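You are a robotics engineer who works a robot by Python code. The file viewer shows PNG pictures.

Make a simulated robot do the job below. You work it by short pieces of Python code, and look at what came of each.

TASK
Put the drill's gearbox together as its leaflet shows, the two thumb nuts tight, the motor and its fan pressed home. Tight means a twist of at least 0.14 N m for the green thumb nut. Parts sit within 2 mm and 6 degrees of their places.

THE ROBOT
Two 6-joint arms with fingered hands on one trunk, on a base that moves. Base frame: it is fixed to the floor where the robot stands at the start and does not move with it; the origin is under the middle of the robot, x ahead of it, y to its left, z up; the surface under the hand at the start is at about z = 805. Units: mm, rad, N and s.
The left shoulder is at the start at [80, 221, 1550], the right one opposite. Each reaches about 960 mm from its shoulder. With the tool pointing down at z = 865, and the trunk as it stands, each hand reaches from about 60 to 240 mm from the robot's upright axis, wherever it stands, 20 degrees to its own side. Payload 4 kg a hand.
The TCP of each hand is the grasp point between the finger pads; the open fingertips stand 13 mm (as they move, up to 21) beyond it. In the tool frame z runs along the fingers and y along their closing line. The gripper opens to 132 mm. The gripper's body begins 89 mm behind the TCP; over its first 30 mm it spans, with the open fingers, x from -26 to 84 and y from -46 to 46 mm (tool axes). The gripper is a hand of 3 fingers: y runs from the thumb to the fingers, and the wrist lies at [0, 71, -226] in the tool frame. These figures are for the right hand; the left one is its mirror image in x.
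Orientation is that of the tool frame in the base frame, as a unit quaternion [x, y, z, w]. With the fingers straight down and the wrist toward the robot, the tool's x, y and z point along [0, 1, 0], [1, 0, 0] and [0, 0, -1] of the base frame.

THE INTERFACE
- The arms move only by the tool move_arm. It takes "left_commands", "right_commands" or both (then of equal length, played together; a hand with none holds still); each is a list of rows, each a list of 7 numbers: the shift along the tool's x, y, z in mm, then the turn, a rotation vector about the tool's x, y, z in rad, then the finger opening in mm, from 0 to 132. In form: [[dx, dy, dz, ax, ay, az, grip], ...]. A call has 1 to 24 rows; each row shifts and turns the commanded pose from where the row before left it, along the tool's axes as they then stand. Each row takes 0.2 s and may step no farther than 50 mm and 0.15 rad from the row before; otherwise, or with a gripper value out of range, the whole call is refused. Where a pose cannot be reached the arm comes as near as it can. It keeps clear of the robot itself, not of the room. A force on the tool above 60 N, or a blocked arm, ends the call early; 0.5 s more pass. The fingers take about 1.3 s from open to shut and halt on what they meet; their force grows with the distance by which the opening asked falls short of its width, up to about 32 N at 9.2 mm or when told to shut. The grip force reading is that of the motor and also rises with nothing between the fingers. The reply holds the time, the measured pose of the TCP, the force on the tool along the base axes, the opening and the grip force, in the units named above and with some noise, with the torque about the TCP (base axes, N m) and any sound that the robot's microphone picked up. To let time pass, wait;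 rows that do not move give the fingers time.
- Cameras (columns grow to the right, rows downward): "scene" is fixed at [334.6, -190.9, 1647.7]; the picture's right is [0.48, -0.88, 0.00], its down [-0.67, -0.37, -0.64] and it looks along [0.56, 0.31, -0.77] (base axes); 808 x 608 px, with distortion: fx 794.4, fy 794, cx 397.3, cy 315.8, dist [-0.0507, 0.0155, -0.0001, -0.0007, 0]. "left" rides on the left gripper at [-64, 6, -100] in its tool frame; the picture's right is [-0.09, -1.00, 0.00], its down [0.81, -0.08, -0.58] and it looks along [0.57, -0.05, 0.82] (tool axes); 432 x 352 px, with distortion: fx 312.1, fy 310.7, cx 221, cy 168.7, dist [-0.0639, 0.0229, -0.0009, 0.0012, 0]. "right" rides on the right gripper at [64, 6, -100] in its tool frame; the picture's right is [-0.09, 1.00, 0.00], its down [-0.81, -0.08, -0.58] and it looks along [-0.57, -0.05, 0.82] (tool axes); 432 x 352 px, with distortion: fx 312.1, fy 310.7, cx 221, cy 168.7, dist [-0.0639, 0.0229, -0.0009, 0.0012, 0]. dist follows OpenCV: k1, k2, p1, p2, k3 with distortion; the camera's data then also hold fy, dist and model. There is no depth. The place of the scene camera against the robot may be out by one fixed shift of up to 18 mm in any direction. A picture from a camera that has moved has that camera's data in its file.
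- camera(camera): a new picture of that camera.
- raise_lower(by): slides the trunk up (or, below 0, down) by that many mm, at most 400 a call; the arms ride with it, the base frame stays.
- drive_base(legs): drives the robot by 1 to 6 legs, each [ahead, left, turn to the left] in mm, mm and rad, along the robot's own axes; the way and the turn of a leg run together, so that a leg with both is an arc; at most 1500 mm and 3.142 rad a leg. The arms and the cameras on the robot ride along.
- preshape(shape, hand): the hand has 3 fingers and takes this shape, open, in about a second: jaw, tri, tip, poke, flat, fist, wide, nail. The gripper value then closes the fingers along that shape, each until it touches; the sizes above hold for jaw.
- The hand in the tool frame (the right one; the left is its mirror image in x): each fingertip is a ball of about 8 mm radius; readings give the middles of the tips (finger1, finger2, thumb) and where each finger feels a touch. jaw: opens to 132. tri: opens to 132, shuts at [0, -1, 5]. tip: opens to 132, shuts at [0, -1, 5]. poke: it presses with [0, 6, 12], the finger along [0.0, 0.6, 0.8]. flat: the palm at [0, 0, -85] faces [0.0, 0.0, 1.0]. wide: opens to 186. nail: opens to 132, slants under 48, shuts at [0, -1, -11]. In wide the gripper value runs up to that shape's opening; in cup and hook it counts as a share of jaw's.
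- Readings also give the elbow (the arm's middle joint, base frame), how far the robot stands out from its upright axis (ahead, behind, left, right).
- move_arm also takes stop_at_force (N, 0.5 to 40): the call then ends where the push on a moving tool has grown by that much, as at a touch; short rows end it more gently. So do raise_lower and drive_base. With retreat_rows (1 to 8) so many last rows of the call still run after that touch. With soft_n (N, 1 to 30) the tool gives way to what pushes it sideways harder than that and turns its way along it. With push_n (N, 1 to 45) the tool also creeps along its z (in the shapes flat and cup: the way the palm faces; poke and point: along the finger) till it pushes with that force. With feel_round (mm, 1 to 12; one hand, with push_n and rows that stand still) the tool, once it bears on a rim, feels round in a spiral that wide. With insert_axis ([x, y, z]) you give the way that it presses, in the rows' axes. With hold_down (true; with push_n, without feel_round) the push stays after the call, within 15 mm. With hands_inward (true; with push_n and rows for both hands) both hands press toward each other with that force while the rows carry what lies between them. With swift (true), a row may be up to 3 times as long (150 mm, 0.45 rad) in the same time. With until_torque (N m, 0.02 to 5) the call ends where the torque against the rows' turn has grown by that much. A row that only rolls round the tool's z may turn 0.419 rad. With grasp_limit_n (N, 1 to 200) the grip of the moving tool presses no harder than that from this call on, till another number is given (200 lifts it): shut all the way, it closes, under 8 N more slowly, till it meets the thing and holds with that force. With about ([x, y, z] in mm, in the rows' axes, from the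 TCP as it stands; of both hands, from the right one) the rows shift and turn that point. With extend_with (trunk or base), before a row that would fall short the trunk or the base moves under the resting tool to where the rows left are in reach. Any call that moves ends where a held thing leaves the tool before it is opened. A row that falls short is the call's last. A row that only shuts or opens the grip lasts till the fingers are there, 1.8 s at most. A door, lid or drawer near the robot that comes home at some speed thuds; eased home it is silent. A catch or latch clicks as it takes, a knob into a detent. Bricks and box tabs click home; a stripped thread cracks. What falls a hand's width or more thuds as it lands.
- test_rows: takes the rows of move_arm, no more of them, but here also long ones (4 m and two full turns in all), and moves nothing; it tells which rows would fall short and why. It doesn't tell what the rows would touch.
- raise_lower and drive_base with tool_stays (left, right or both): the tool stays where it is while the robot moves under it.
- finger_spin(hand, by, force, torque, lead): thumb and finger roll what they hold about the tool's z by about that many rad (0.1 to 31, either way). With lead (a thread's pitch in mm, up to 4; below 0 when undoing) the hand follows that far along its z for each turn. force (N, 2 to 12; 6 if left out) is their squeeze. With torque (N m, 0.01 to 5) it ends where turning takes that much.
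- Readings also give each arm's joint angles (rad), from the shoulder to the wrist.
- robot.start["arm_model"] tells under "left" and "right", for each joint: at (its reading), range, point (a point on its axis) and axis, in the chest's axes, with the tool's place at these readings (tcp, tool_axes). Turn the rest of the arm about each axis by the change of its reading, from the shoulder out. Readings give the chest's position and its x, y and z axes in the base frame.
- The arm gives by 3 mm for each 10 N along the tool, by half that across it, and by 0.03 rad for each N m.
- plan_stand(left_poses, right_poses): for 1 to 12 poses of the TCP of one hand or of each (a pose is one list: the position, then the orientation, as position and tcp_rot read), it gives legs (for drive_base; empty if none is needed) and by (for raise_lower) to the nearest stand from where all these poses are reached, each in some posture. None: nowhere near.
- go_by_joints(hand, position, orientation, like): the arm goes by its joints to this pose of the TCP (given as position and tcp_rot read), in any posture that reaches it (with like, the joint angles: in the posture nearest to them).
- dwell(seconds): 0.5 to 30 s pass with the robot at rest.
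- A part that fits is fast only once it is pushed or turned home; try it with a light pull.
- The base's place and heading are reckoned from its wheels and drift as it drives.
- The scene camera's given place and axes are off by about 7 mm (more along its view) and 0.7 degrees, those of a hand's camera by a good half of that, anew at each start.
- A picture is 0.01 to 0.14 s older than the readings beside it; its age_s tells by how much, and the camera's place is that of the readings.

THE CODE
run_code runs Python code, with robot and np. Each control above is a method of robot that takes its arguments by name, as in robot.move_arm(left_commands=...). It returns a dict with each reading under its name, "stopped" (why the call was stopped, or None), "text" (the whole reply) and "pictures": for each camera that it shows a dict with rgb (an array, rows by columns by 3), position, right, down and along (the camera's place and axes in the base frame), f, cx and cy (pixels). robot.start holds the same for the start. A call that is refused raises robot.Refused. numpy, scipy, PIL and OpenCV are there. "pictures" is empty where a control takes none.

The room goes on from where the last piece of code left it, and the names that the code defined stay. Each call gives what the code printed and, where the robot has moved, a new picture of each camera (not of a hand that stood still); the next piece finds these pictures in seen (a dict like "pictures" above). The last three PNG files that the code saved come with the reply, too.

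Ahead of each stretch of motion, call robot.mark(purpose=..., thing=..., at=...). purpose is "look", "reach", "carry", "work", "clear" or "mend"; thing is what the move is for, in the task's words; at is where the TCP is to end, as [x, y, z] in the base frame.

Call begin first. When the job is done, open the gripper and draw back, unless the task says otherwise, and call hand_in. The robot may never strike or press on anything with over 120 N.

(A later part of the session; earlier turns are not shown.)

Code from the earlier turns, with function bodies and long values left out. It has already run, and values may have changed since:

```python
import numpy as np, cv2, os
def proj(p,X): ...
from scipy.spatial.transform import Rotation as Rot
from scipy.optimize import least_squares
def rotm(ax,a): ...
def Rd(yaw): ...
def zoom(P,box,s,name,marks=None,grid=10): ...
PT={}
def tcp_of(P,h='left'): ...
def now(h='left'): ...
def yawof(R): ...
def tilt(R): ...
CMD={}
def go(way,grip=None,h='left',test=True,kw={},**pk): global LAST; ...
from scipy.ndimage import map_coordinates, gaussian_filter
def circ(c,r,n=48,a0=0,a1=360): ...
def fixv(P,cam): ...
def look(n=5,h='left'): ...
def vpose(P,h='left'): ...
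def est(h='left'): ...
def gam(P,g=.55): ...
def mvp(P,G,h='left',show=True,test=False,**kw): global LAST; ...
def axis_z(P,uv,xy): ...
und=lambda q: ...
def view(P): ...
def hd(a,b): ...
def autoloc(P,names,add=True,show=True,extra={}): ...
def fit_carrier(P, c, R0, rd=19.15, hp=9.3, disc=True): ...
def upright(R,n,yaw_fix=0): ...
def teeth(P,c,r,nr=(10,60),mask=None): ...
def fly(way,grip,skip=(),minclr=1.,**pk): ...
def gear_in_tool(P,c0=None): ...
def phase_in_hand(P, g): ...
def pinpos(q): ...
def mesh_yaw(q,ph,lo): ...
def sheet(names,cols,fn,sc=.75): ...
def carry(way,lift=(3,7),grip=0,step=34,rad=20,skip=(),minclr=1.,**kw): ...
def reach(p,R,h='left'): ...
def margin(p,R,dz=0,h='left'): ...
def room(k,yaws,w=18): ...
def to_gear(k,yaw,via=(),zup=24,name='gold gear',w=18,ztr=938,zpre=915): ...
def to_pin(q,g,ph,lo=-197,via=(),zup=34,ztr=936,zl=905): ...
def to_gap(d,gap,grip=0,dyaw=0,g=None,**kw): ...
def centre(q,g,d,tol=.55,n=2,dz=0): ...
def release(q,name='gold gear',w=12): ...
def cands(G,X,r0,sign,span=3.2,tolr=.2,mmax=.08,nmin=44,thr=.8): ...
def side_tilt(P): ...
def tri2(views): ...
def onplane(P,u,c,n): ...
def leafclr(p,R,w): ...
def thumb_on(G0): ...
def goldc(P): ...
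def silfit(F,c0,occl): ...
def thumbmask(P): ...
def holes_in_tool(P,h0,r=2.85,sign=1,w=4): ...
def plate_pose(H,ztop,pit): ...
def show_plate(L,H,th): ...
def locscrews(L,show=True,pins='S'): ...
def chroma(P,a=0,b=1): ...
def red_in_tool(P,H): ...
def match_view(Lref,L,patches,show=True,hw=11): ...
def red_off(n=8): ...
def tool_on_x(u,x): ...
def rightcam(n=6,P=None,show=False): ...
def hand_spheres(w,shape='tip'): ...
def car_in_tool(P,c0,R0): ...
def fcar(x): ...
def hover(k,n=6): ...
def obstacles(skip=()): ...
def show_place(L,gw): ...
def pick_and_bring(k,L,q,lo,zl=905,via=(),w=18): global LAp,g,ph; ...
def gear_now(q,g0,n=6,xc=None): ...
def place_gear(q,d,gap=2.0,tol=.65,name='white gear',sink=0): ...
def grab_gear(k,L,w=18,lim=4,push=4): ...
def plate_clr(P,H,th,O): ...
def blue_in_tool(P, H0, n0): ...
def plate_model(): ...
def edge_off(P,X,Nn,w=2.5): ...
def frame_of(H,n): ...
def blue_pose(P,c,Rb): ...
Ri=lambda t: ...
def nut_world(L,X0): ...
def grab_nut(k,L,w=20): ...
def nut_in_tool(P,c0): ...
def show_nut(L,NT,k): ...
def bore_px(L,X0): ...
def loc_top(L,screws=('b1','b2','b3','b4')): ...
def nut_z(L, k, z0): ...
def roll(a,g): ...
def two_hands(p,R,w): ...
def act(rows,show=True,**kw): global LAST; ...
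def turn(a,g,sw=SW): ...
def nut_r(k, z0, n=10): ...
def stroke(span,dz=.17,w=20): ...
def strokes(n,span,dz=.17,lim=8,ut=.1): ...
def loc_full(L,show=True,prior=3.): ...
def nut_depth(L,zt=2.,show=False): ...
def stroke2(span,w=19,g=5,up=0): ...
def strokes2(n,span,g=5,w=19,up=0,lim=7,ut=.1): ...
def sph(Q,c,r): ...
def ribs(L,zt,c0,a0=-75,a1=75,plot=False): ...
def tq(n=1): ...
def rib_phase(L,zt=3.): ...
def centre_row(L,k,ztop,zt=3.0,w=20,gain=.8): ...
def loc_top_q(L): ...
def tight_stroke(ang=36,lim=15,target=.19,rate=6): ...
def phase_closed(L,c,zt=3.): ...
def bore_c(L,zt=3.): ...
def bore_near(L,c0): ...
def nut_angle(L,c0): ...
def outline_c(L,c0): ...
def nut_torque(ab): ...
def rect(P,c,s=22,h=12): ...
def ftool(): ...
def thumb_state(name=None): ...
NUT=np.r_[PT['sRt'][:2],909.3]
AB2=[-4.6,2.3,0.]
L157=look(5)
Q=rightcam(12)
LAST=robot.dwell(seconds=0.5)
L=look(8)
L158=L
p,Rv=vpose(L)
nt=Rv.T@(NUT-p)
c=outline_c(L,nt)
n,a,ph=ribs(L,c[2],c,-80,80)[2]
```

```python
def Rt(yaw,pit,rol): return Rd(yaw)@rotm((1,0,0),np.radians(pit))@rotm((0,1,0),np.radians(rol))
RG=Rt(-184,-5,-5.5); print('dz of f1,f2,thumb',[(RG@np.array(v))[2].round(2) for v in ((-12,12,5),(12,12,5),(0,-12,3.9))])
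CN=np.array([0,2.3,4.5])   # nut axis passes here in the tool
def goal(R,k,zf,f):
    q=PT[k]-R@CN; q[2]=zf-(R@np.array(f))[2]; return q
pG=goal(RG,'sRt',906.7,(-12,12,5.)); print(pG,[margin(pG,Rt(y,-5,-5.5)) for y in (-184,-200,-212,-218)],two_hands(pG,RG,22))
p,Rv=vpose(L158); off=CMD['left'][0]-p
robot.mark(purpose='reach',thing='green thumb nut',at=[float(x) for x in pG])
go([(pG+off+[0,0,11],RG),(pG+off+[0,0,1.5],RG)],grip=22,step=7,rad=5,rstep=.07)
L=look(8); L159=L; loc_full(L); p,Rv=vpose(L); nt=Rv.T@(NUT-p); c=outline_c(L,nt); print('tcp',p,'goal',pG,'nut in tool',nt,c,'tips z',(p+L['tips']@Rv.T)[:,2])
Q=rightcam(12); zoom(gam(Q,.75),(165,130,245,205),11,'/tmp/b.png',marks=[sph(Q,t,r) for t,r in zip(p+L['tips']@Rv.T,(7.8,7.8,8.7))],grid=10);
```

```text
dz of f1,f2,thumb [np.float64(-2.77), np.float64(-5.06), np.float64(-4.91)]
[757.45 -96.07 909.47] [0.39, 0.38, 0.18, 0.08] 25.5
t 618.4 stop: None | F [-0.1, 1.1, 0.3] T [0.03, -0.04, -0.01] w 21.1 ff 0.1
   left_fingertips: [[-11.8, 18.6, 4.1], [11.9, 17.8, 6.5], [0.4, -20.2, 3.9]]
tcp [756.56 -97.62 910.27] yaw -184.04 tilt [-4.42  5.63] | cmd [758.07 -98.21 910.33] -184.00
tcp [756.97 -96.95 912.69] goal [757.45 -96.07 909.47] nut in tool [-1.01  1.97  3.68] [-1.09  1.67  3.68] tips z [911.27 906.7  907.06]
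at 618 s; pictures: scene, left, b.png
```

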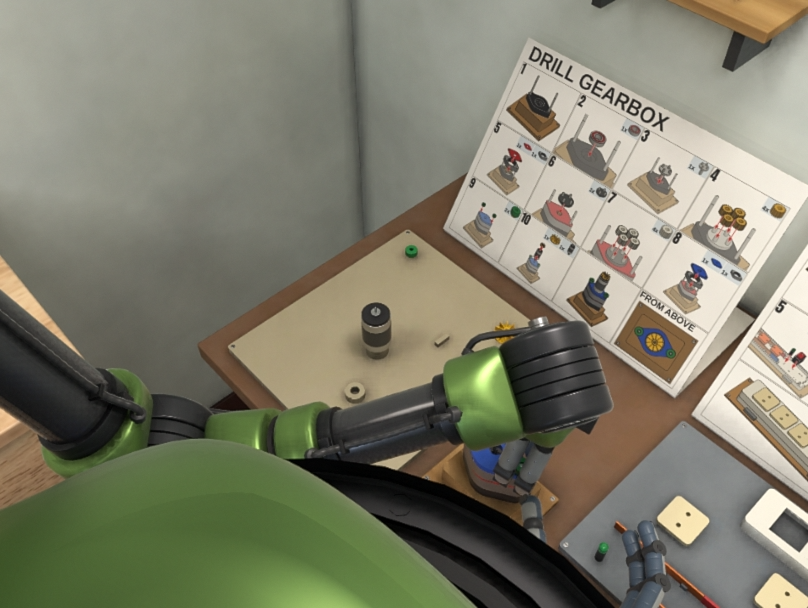

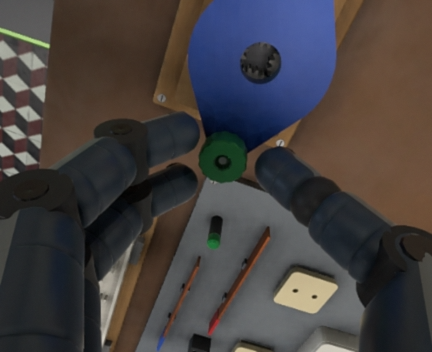

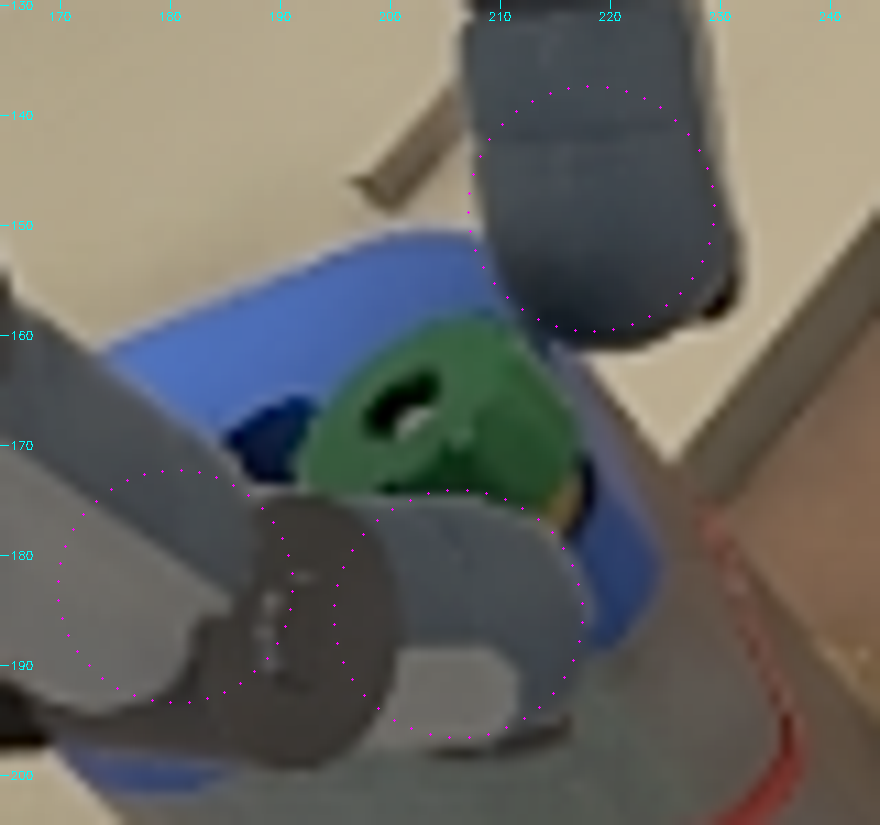

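```python
print(est(),LAST['left_position'])
R=CMD['left'][1]; d=R.T@(R@np.array([-.7,-.3,0])+[0,0,-1.6])
act([[*d,0,0,0,20],roll(0,20),roll(0,0),roll(0,0),roll(0,0)],grasp_limit_n=21)
L=look(6); L160=L; loc_full(L); p,Rv=vpose(L); nt=Rv.T@(NUT-p); c=bore_near(L,nt); print('tcp',p,'nut in tool',nt,c,'tips z',(p+L['tips']@Rv.T)[:,2],'d',np.linalg.norm((p+L['tips']@Rv.T-NUT)[:,:2],axis=1))
zoom(gam(L,.7),(170,110,270,210),8,'/tmp/a.png',grid=10)
try: print(phase_closed(L,c,c[2]))
except Exception as e: print(e)
```

```text
[757.03 -98.11 910.24] [757.5, -98.6, 910.2]
t 620.5 stop: None | F [12.9, 3.3, 0.2] T [0.03, 0.0, -0.01] w 0.7 ff 20.2
   left_mean force: [4.13, 0.68, 1.75]
   left_fingertips: [[-11.3, -4.0, -1.2], [12.3, -7.8, -2.0], [-0.2, -2.8, 0.1]]
   left_touch: [-, -, [-0.1, -0.9, 0.9]]
   est [764.07 -94.92 910.36] yaw -183.9 tilt [-4.38  5.68]
tcp [763.38 -93.81 911.31] nut in tool [2.47 8.24 2.5 ] [6.72 6.9  2.5 ] tips z [913.18 911.52 910.99] d [18.39 19.21 11.48]
matmul: Input operand 1 has a mismatch in its core dimension 0, with gufunc signature (n?,k),(k,m?)->(n?,m?) (size 8 is different from 0)
at 620 s; pictures: scene, left, a.png
```

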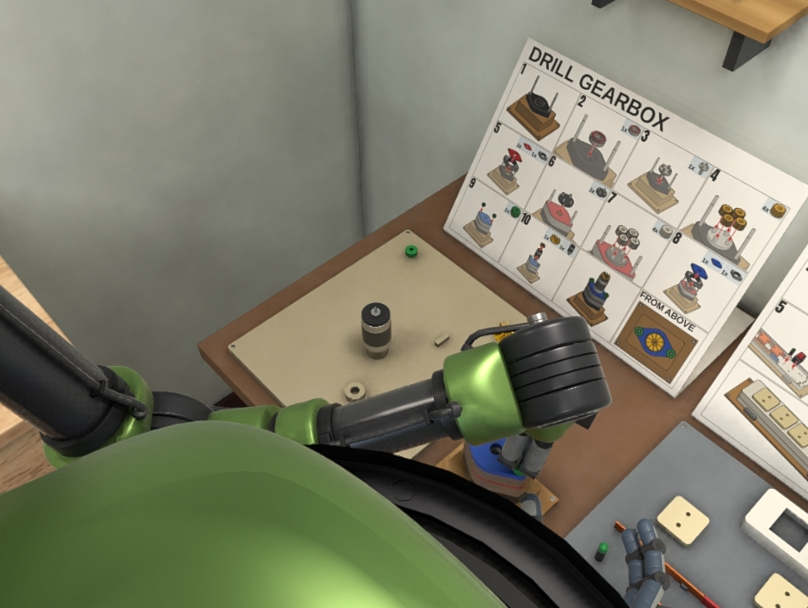

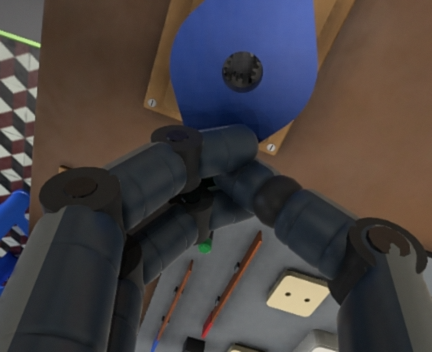

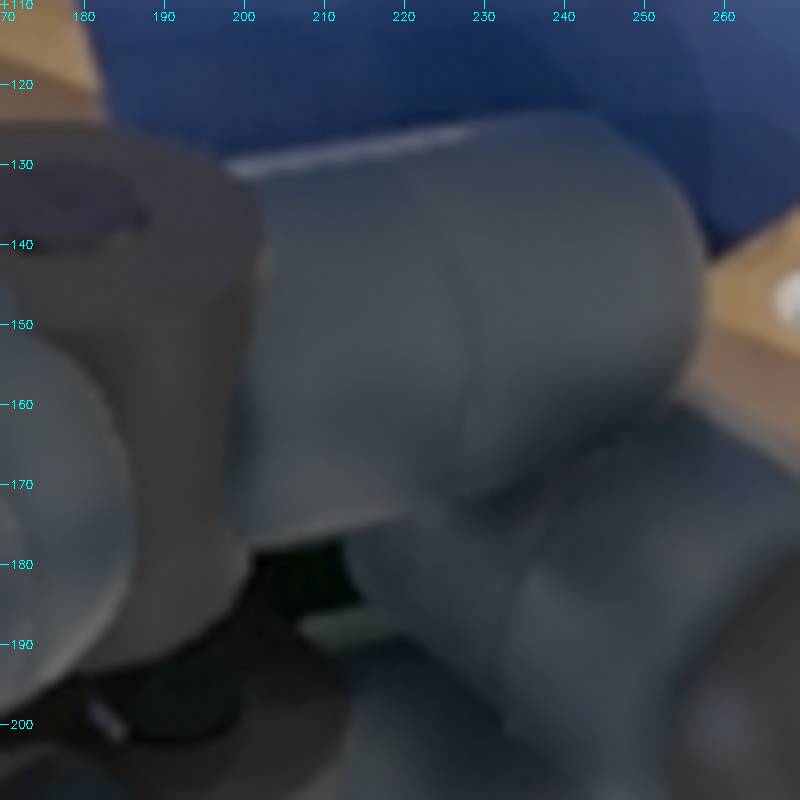

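```python
robot.mark(purpose='mend',thing='green thumb nut',at=[757.,-96.,921.])
CMD['left']=(est(),now()[1]); R=CMD['left'][1]; up=lambda z,y=0:R.T@np.array([0,0,z])+[0,y,0]
act([[*up(3,-2),0,0,0,10],[*up(5,-1),0,0,0,18],[*up(3,3),0,0,0,24],roll(0,24),roll(0,24)],grasp_limit_n=3)
L=look(8); L161=L; loc_full(L); p,Rv=vpose(L); nt=Rv.T@(NUT-p); c=outline_c(L,nt); print('tcp',p,'nut in tool',nt,c)
def ribs_w(L,k,ztop=909.3):
    # rib angle measured on the level top face, in the base frame
    F=fixv(L,'left'); yw=yawof(vpose(L)[1]); R0w=Rd(yw); o=np.r_[PT[k][:2],ztop]
    T=dict(F); T['position']=R0w.T@(F['position']-o)
    for q in ('right','down','along'): T[q]=R0w.T@np.array(F[q])
    g=L['rgb'].astype(float); gr=gaussian_filter(g[...,1]-(g[...,0]+g[...,2])/2,.5); c=np.zeros(2); rs=np.arange(6.9,10.6,.05)
    for it in range(3):
        M=[];y=[]
        for a in np.radians(np.arange(-96,97,1.5)):
            uv=proj(T,np.c_[c[0]+rs*np.cos(a),c[1]+rs*np.sin(a),np.zeros(len(rs))]); v=map_coordinates(gr,[uv[:,1],uv[:,0]],order=3); lo,hi=v[-6:].mean(),v[:6].mean()
            if hi-lo>10: M.append([1,np.cos(a),np.sin(a),np.cos(2*a),np.cos(14*a),np.sin(14*a)]); y.append(rs[0]+.05*np.clip((v-lo)/(hi-lo),0,1).sum())
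        M=np.array(M); y=np.array(y); c+=least_squares(lambda q:M[:,1:3]@q+8.7-y,[0,0.],loss='soft_l1',f_scale=.15).x
    q=least_squares(lambda q:M@q-y,[8.7,0,0,0,0,0],loss='soft_l1',f_scale=.08).x
    an=(np.degrees(np.arctan2(q[5],q[4]))/14-yw)%(360/14); print('  nut angle %.1f amp %.2f off'%(an,np.hypot(q[4],q[5])),np.round(c,2),len(y)); return an
for n in ('L123','L130','L131','L136','L140','L141','L142','L143','L145','L148','L151','L154','L155','L156','L158','L159','L161'): print(n,end=''); loc_full(globals()[n]); ribs_w(globals()[n],'sRt')
```

```text
t 622.1 stop: None | F [48.4, -5.7, -18.4] T [-0.04, -0.53, 0.01] w 22.1 ff 0.0
   left_mean force: [39.5, -4.42, -17.21]
   left_fingertips: [[-12.3, 9.3, 1.2], [11.8, 8.1, 1.1], [0.1, -21.2, 3.0]]
   left_touch: [[-7.1, 14.6, 7.9], [6.8, 12.7, 6.7], -]
   est [766.17 -96.44 918.09] yaw -183.9 tilt [-4.81  5.97]
Traceback (most recent call last):
  File "code245", line 5, in <module>
    L=look(8); L161=L; loc_full(L); p,Rv=vpose(L); nt=Rv.T@(NUT-p); c=outline_c(L,nt); print('tcp',p,'nut in tool',nt,c)
                                                                      ~~~~~~~~~^^^^^^
  File "code228", line 9, in outline_c
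    c[:2]+=least_squares(lambda q:np.array(M)@q-y,[0,0.],loss='soft_l1',f_scale=.15).x
           ~~~~~~~~~~~~~^^^^^^^^^^^^^^^^^^^^^^^^^^^^^^^^^^^^^^^^^^^^^^^^^^^^^^^^^^^^
  File "code228", line 9, in <lambda>
    c[:2]+=least_squares(lambda q:np.array(M)@q-y,[0,0.],loss='soft_l1',f_scale=.15).x
                                  ~~~~~~~~~~~^~
ValueError: matmul: Input operand 1 has a mismatch in its core dimension 0, with gufunc signature (n?,k),(k,m?)->(n?,m?) (size 2 is different from 0)
at 623 s; pictures: scene, left
```

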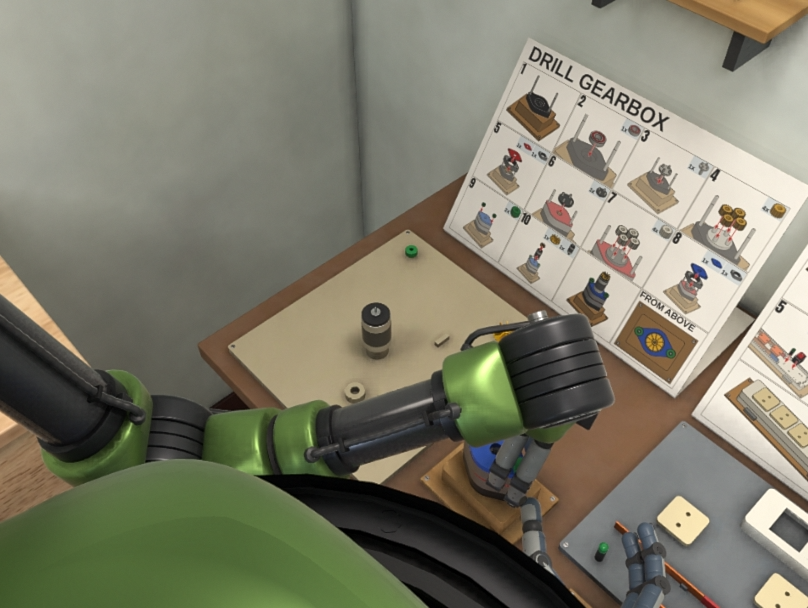

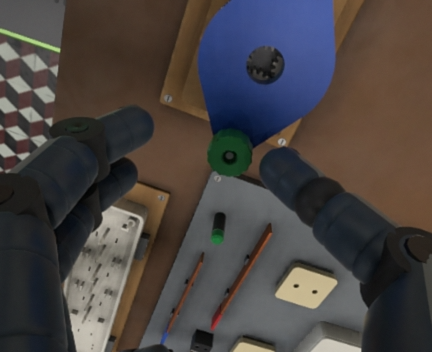

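```python
import inspect
LAST=robot.dwell(seconds=0.5)
print(LAST['text'])
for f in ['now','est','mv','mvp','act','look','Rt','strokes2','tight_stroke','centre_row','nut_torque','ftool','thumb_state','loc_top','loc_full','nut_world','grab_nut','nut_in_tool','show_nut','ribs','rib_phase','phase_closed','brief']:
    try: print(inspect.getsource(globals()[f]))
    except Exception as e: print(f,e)
```

```text
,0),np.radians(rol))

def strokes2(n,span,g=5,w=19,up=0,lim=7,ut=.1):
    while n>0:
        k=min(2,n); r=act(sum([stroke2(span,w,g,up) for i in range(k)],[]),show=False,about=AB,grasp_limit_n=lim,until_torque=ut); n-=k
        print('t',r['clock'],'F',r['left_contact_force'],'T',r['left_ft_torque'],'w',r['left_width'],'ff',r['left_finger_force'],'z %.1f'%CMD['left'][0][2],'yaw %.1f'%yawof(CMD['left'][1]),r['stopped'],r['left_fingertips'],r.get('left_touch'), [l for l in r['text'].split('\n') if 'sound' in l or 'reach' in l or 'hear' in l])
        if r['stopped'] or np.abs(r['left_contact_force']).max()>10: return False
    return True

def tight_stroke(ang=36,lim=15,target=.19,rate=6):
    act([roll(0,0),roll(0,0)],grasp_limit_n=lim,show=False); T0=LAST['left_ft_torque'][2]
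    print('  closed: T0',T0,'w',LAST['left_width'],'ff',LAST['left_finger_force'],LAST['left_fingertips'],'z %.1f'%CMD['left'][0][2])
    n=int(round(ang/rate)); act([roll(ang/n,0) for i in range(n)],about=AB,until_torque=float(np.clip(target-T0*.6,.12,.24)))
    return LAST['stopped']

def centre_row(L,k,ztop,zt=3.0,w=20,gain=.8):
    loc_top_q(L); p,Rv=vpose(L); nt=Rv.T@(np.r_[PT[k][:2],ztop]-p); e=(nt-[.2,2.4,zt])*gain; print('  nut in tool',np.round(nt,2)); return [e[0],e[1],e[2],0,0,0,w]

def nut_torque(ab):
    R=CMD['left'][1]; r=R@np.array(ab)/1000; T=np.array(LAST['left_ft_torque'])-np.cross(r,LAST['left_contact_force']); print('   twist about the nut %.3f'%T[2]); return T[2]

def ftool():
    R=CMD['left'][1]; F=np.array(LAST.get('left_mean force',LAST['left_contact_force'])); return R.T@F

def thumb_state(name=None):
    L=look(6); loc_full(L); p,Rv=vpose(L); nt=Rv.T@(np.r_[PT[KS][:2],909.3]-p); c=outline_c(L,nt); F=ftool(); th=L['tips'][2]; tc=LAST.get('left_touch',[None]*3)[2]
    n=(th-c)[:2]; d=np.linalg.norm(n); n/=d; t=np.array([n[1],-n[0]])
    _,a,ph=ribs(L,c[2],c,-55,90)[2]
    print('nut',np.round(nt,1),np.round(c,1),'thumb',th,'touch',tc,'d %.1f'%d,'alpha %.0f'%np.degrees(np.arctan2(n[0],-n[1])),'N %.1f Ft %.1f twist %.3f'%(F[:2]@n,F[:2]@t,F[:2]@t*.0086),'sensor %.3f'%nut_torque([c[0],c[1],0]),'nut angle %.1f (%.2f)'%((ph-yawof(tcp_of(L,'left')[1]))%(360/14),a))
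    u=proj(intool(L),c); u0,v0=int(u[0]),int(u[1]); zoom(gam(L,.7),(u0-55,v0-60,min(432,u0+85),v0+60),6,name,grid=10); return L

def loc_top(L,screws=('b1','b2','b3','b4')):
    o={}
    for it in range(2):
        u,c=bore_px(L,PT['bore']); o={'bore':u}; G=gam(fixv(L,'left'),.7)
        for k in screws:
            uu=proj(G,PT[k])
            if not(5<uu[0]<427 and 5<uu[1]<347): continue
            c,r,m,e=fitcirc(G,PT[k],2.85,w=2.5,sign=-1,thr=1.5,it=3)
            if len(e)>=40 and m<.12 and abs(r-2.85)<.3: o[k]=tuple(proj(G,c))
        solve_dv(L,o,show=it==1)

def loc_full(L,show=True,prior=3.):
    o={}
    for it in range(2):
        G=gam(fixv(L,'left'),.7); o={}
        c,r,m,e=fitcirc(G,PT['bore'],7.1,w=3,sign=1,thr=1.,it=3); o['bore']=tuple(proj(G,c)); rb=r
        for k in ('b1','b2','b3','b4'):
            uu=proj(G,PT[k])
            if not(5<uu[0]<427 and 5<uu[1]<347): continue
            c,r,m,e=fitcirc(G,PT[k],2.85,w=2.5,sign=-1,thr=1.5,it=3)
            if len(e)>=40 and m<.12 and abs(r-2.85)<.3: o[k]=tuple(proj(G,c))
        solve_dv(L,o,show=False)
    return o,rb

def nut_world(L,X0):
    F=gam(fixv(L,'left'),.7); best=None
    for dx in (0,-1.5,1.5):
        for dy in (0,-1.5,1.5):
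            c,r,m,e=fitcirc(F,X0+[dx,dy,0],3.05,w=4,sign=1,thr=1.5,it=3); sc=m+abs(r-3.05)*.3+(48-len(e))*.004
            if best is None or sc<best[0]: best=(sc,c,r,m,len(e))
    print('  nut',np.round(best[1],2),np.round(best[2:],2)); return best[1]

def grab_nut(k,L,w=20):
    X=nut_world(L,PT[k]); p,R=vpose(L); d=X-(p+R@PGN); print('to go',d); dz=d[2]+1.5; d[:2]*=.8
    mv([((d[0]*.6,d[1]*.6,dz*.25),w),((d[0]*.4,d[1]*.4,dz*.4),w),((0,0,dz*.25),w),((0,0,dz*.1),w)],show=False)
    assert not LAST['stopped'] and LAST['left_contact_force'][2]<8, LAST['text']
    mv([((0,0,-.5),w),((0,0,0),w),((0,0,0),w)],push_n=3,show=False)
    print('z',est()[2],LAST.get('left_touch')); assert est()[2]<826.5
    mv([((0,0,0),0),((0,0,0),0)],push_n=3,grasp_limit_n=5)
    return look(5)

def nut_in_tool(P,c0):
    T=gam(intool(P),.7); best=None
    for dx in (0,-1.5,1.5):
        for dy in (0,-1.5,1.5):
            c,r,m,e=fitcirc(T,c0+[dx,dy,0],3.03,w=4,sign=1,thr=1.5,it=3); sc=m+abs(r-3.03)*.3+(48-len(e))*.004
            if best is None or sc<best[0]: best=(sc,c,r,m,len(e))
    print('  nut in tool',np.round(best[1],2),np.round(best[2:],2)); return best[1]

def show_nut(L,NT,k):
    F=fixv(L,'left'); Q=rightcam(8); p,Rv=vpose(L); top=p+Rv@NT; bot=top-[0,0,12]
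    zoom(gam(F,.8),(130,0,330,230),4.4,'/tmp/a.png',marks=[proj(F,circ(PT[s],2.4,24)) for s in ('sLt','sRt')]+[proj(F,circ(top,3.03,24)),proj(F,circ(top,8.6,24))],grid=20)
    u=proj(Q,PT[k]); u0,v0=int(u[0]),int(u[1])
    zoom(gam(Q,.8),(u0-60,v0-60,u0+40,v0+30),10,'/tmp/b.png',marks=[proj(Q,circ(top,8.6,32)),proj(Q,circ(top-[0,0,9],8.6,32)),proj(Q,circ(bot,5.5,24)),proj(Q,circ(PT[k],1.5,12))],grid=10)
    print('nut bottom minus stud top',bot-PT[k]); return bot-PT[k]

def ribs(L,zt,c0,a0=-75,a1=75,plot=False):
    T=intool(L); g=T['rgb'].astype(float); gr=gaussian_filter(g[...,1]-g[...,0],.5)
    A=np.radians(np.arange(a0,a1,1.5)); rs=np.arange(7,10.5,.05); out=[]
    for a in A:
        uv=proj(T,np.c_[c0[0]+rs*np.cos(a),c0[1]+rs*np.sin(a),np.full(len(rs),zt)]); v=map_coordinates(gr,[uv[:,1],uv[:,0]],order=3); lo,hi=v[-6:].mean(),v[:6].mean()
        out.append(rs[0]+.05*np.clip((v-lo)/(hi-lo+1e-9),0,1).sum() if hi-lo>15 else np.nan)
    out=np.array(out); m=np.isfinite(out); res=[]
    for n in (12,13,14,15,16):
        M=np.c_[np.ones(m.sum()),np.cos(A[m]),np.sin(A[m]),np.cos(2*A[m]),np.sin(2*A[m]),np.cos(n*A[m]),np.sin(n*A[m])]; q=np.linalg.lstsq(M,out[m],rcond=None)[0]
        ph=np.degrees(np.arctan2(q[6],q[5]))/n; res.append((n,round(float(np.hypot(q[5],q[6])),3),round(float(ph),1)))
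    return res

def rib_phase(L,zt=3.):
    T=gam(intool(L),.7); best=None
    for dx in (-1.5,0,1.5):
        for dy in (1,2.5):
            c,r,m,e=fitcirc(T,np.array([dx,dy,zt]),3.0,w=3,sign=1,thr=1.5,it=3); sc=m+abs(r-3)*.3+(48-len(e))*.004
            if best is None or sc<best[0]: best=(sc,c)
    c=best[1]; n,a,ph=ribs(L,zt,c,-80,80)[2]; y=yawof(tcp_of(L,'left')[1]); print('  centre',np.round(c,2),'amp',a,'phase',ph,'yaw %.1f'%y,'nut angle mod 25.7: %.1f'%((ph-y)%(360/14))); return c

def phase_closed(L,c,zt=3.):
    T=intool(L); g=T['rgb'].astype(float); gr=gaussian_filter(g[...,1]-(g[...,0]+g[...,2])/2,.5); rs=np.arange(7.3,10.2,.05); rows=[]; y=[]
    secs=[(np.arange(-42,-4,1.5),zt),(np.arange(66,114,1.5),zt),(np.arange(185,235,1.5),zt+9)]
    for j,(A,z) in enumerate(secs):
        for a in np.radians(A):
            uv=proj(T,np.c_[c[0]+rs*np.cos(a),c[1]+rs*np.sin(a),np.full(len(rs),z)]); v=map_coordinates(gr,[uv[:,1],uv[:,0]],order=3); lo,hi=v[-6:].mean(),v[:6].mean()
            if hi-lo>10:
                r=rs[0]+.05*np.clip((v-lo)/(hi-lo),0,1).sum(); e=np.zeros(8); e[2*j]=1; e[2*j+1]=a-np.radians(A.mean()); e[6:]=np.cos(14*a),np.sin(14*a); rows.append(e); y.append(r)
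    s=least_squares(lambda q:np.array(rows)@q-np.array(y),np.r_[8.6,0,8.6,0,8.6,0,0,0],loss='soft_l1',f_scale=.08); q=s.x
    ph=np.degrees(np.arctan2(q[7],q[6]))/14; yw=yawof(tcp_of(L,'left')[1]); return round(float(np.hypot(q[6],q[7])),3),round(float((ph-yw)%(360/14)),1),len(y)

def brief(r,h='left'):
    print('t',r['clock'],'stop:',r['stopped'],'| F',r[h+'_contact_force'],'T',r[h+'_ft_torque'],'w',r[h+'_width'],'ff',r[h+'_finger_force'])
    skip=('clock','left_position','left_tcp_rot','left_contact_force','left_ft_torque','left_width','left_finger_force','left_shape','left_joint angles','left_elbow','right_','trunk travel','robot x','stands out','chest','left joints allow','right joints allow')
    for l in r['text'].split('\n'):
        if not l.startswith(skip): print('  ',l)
at 623 s; pictures: scene, left
```

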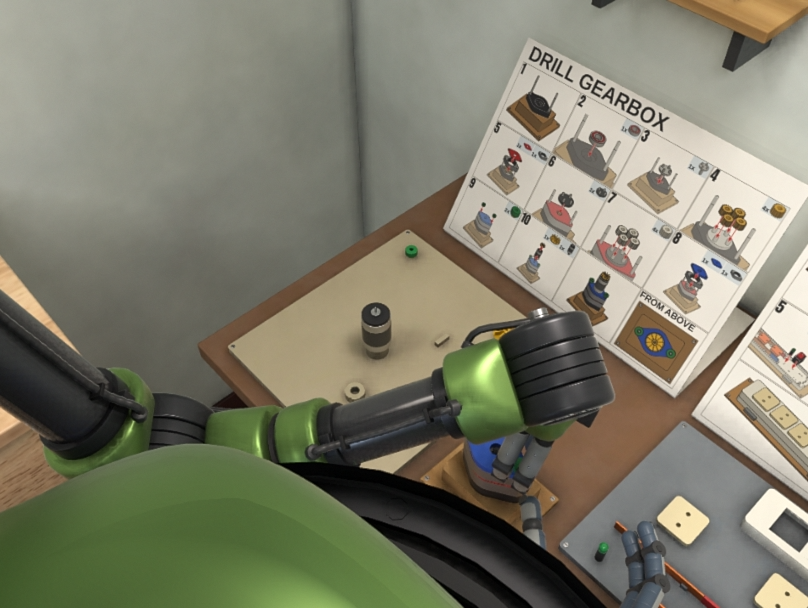

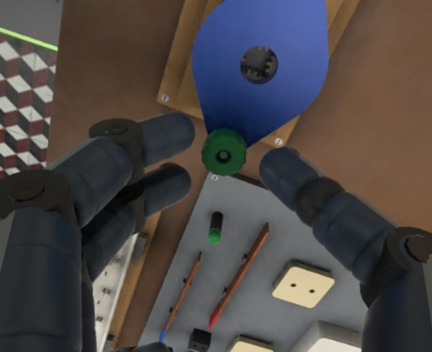

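```python
CMD['left']=(est(),now()[1])
L=L160=look(8); print(loc_full(L)); p,Rv=vpose(L); print(p,yawof(Rv),tilt(Rv)); nt=Rv.T@(NUT-p); print('nut in tool',nt)
def ribs_w(L,X,a0,a1):
    F=fixv(L,'left'); g=F['rgb'].astype(float); gr=gaussian_filter(g[...,1]-(g[...,0]+g[...,2])/2,.5)
    A=np.radians(np.arange(a0,a1,1.5)); rs=np.arange(7,10.5,.05); out=[]
    for a in A:
        uv=proj(F,np.c_[X[0]+rs*np.cos(a),X[1]+rs*np.sin(a),np.full(len(rs),X[2])]); v=map_coordinates(gr,[uv[:,1],uv[:,0]],order=3); lo,hi=v[-6:].mean(),v[:6].mean()
        out.append(rs[0]+.05*np.clip((v-lo)/(hi-lo+1e-9),0,1).sum() if hi-lo>10 else np.nan)
    out=np.array(out); m=np.isfinite(out); n=14
    M=np.c_[np.ones(m.sum()),np.cos(A[m]),np.sin(A[m]),np.cos(2*A[m]),np.sin(2*A[m]),np.cos(n*A[m]),np.sin(n*A[m])]; q=np.linalg.lstsq(M,out[m],rcond=None)[0]
    return round(float(np.hypot(q[5],q[6])),3),round(float((np.degrees(np.arctan2(q[6],q[5]))/n)%(360/14)),1),int(m.sum())
for LL in (L158,L160):
    X=nut_world(LL,NUT); print(ribs_w(LL,X,170,330), ribs_w(LL,X,190,320))
c=rib_phase(L,nt[2])
u=proj(fixv(L,'left'),NUT); u0,v0=int(u[0]),int(u[1]); zoom(gam(L,.7),(u0-70,v0-60,u0+70,v0+60),7,'/tmp/a.png',grid=10)
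Q=rightcam(8); u=proj(Q,NUT); u0,v0=int(u[0]),int(u[1]); zoom(gam(Q,.8),(u0-70,v0-60,u0+70,v0+60),7,'/tmp/b.png',grid=10)
```

```text
({'bore': (np.float64(258.58694774680123), np.float64(65.15031309366735)), 'b3': (np.float64(278.22937902087716), np.float64(141.07016696323285)), 'b4': (np.float64(164.53135112560275), np.float64(97.5837570893435))}, np.float64(7.295966665084113))
[757.27 -94.76 921.81] -183.9520780731288 [-4.7   5.65]
nut in tool [ 2.03  1.29 12.55]
  nut [754.85 -94.87 909.3 ] [ 3.08  0.09 48.  ]
(0.096, 11.4, 107) (0.112, 11.5, 87)
  nut [754.67 -94.78 909.3 ] [ 3.11  0.05 48.  ]
(0.075, 15.2, 107) (0.102, 14.9, 87)
  centre [ 1.06  1.28 12.55] amp 0.067 phase -5.0 yaw -183.9 nut angle mod 25.7: 24.6
at 623 s; pictures: a.png, b.png
```

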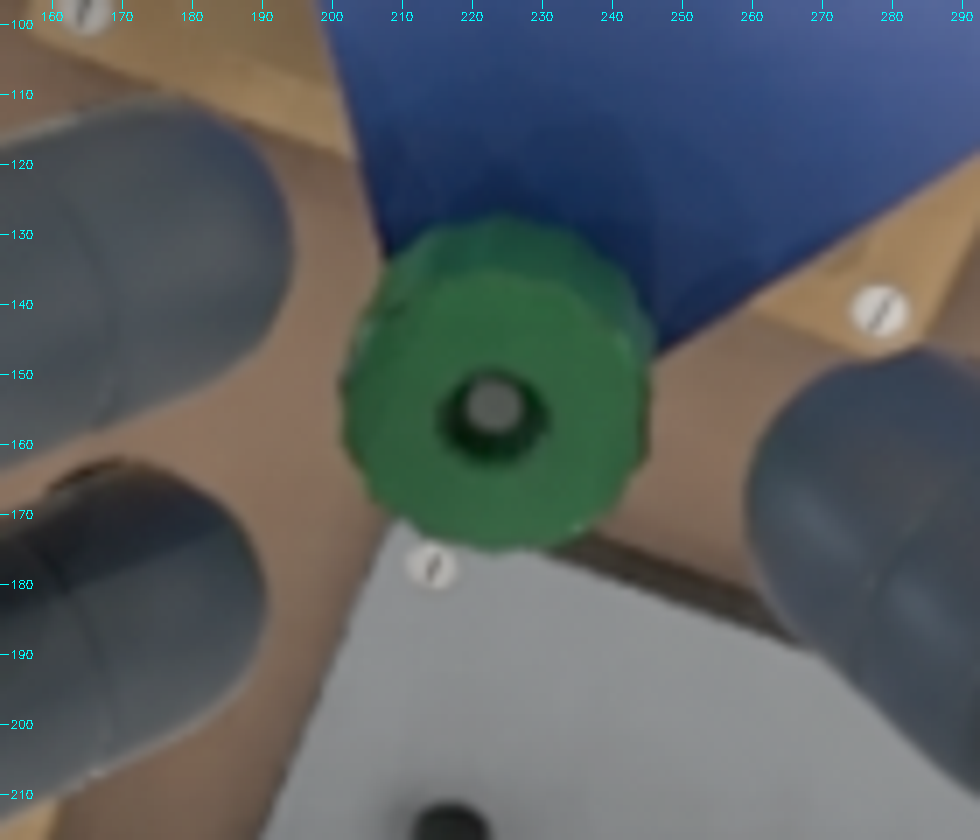

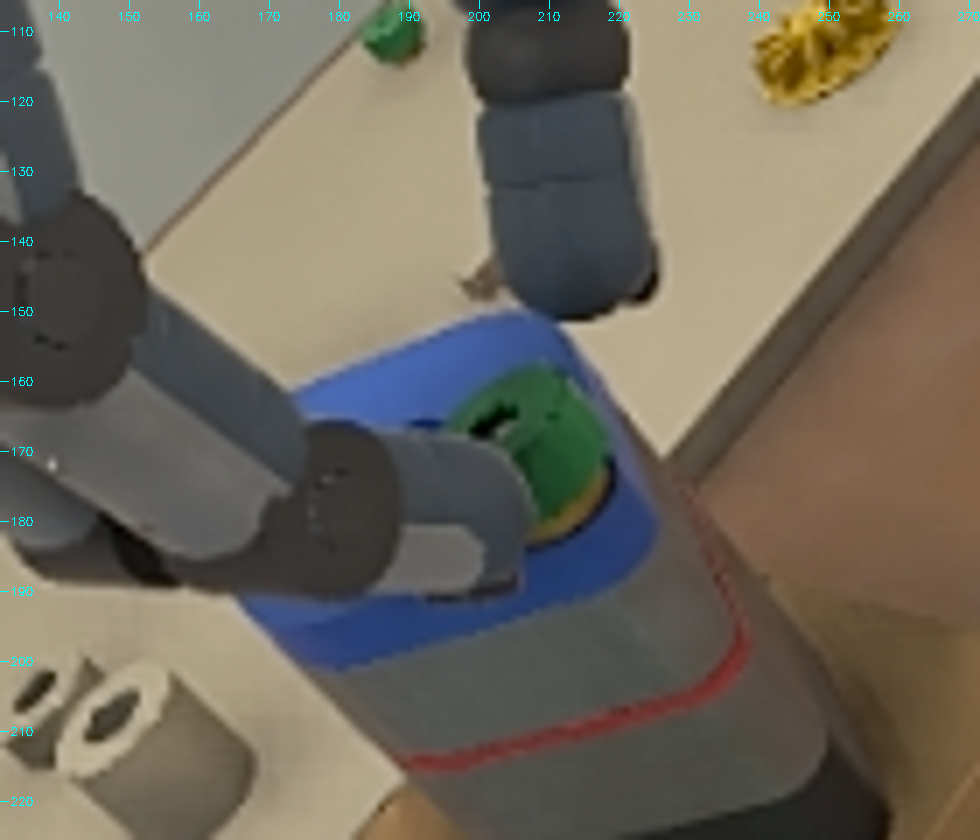

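```python
NW=np.array([754.75,-94.85,909.3])
def nut_state(name=None,X0=None):
    L=look(6); loc_full(L); p,Rv=vpose(L); X=NW if X0 is None else X0; nt=Rv.T@(X-p); R=tcp_of(L,'left')[1]
    tips=L['tips']; tw=p+tips@Rv.T
    print('nut in tool',np.round(nt,2),'tips',tips.tolist(),'depth under top',np.round(X[2]-tw[:,2],1),'dist',np.round(np.linalg.norm(tw[:,:2]-X[:2],axis=1),1),'F tool',np.round(R.T@np.array(LAST['left_contact_force']),1),'z vis %.1f rd %.1f'%(p[2],L['rd'][2]))
    if name:
        u=proj(fixv(L,'left'),X); u0,v0=int(u[0]),int(u[1]); zoom(gam(L,.7),(u0-70,v0-60,min(432,u0+70),v0+60),6,name,grid=10,marks=[proj(fixv(L,'left'),circ(X,3.03,16))])
    return L,nt
p,Rv=vpose(L160); R1=Rt(-192,-5,-4); p1=NW-R1@np.array([1.0,1.0,1.2]); d=p1-p; print(d)
robot.mark(purpose='reach',thing='right thumb nut',at=[float(x) for x in p1])
p0,R0=CMD['left']; rv=Rot.from_matrix(R1@R0.T).as_rotvec()
P=[(p0+d*[a,a,s],Rot.from_rotvec(rv*a).as_matrix()@R0) for a,s in ((.35,.15),(.7,.4),(1,.65),(1,.85),(1,1))]
mvp(P,20,stop_at_force=4,grasp_limit_n=24)
L161,nt=nut_state('/tmp/a.png')
Q=rightcam(8); u=proj(Q,NUT); u0,v0=int(u[0]),int(u[1]); zoom(gam(Q,.8),(u0-70,v0-60,u0+70,v0+60),7,'/tmp/b.png',grid=10)
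```

```text
[ -1.25   0.58 -11.34]
t 624.8 stop: None | F [-0.1, 0.1, 0.9] T [-0.03, 0.0, -0.01] w 20.2 ff 0.1
   left_fingertips: [[-12.2, 17.9, 5.1], [11.8, 17.4, 4.6], [0.5, -19.0, 4.6]]
   est [757.39 -96.1  909.76] moved [ -0.92  -0.33 -10.91] cmd [757.06 -95.2  909.33] yaw -191.95 tilt [-4.1   4.99]
nut in tool [0.55 2.82 1.68] tips [[-12.2, 17.9, 5.1], [11.8, 17.4, 4.6], [0.5, -19.0, 4.6]] depth under top [1.2 2.4 4.8] dist [20.  18.5 21.5] F tool [-0.1  0.2 -0.9] z vis 910.8 rd 909.9
at 625 s; pictures: scene, left, a.png, b.png
```

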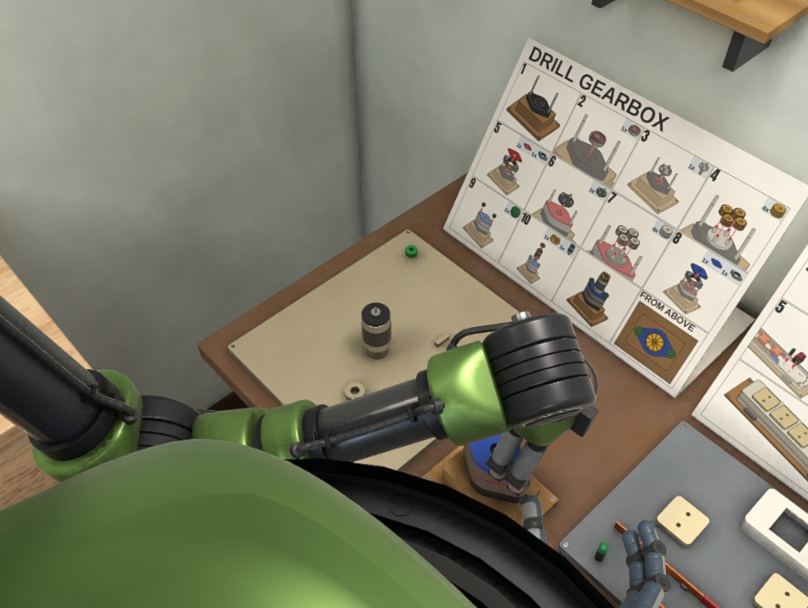

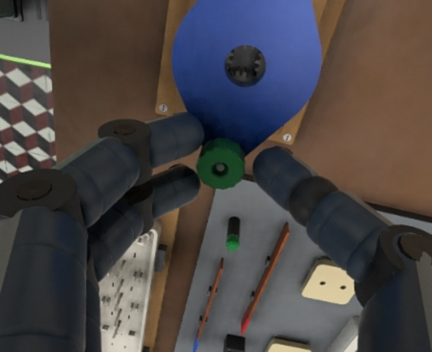

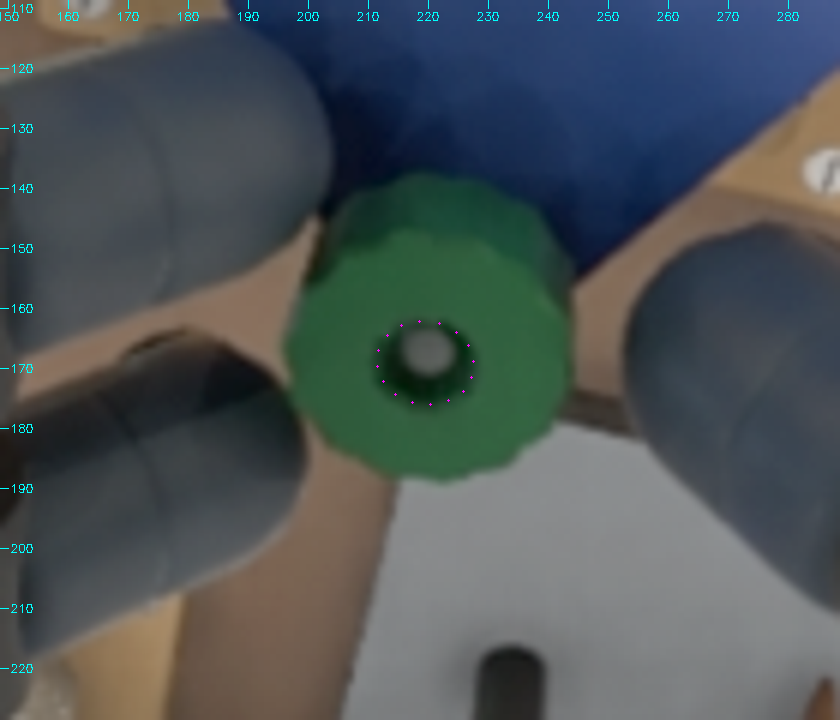

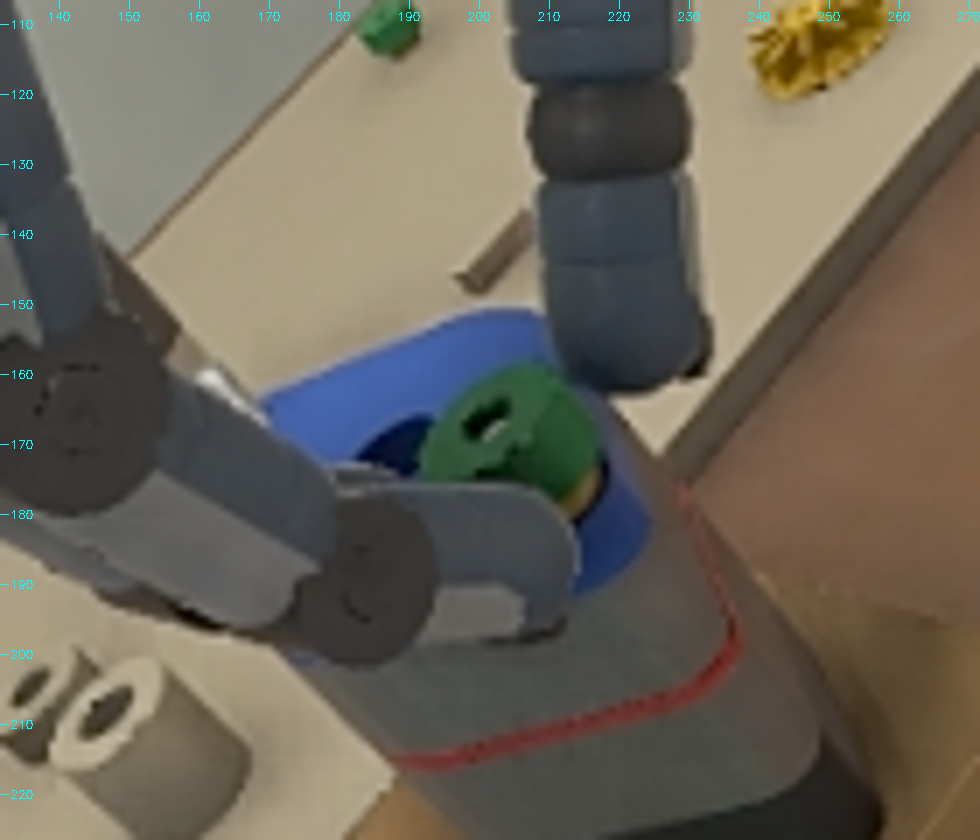

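```python
robot.mark(purpose='work',thing='right thumb nut',at=[float(x) for x in NW])
p0,R0=CMD['left']; ey=R0[:,1]*[1,1,0]; ex=R0[:,0]*[1,1,0]
P=[(p0+ey*a+ex*b+[0,0,-z],R0) for a,b,z in ((1.5,-.3,1.0),(3,-.6,1.6),(5.3,-.6,1.6),(7.5,-.6,1.6),(7.5,-.6,1.6),(7.5,-.6,1.6))]
mvp(P,[20,14,8,1.5,1.5,1.5],grasp_limit_n=26)
L162,nt=nut_state('/tmp/a.png')
Q=rightcam(8); u=proj(Q,NUT); u0,v0=int(u[0]),int(u[1]); zoom(gam(Q,.8),(u0-70,v0-60,u0+70,v0+60),7,'/tmp/b.png',grid=10)
```

```text
t 626.5 stop: None | F [13.9, -0.9, 7.0] T [0.32, -0.06, 0.19] w 7.6 ff 25.7
   left_mean force: [6.5, 1.6, 5.73]
   left_fingertips: [[-12.3, -4.9, -0.9], [12.2, -2.2, 1.0], [0.4, -11.3, 1.2]]
   left_touch: [-, [8.2, 2.9, 5.0], [0.1, -9.8, 1.2]]
   est [754.54 -95.08 911.38] moved [-2.85  1.02  1.62] cmd [749.88 -93.06 907.73] yaw -191.81 tilt [-3.76  4.75]
nut in tool [ 1.37 -2.09  2.12] tips [[-12.3, -4.9, -0.9], [12.2, -2.2, 1.0], [0.4, -11.3, 1.2]] depth under top [-3.7 -0.4 -0.2] dist [13.8 10.9  9.3] F tool [ -2.5 -13.2  -7.9] z vis 911.7 rd 911.1
at 627 s; pictures: scene, left, a.png, b.png
```

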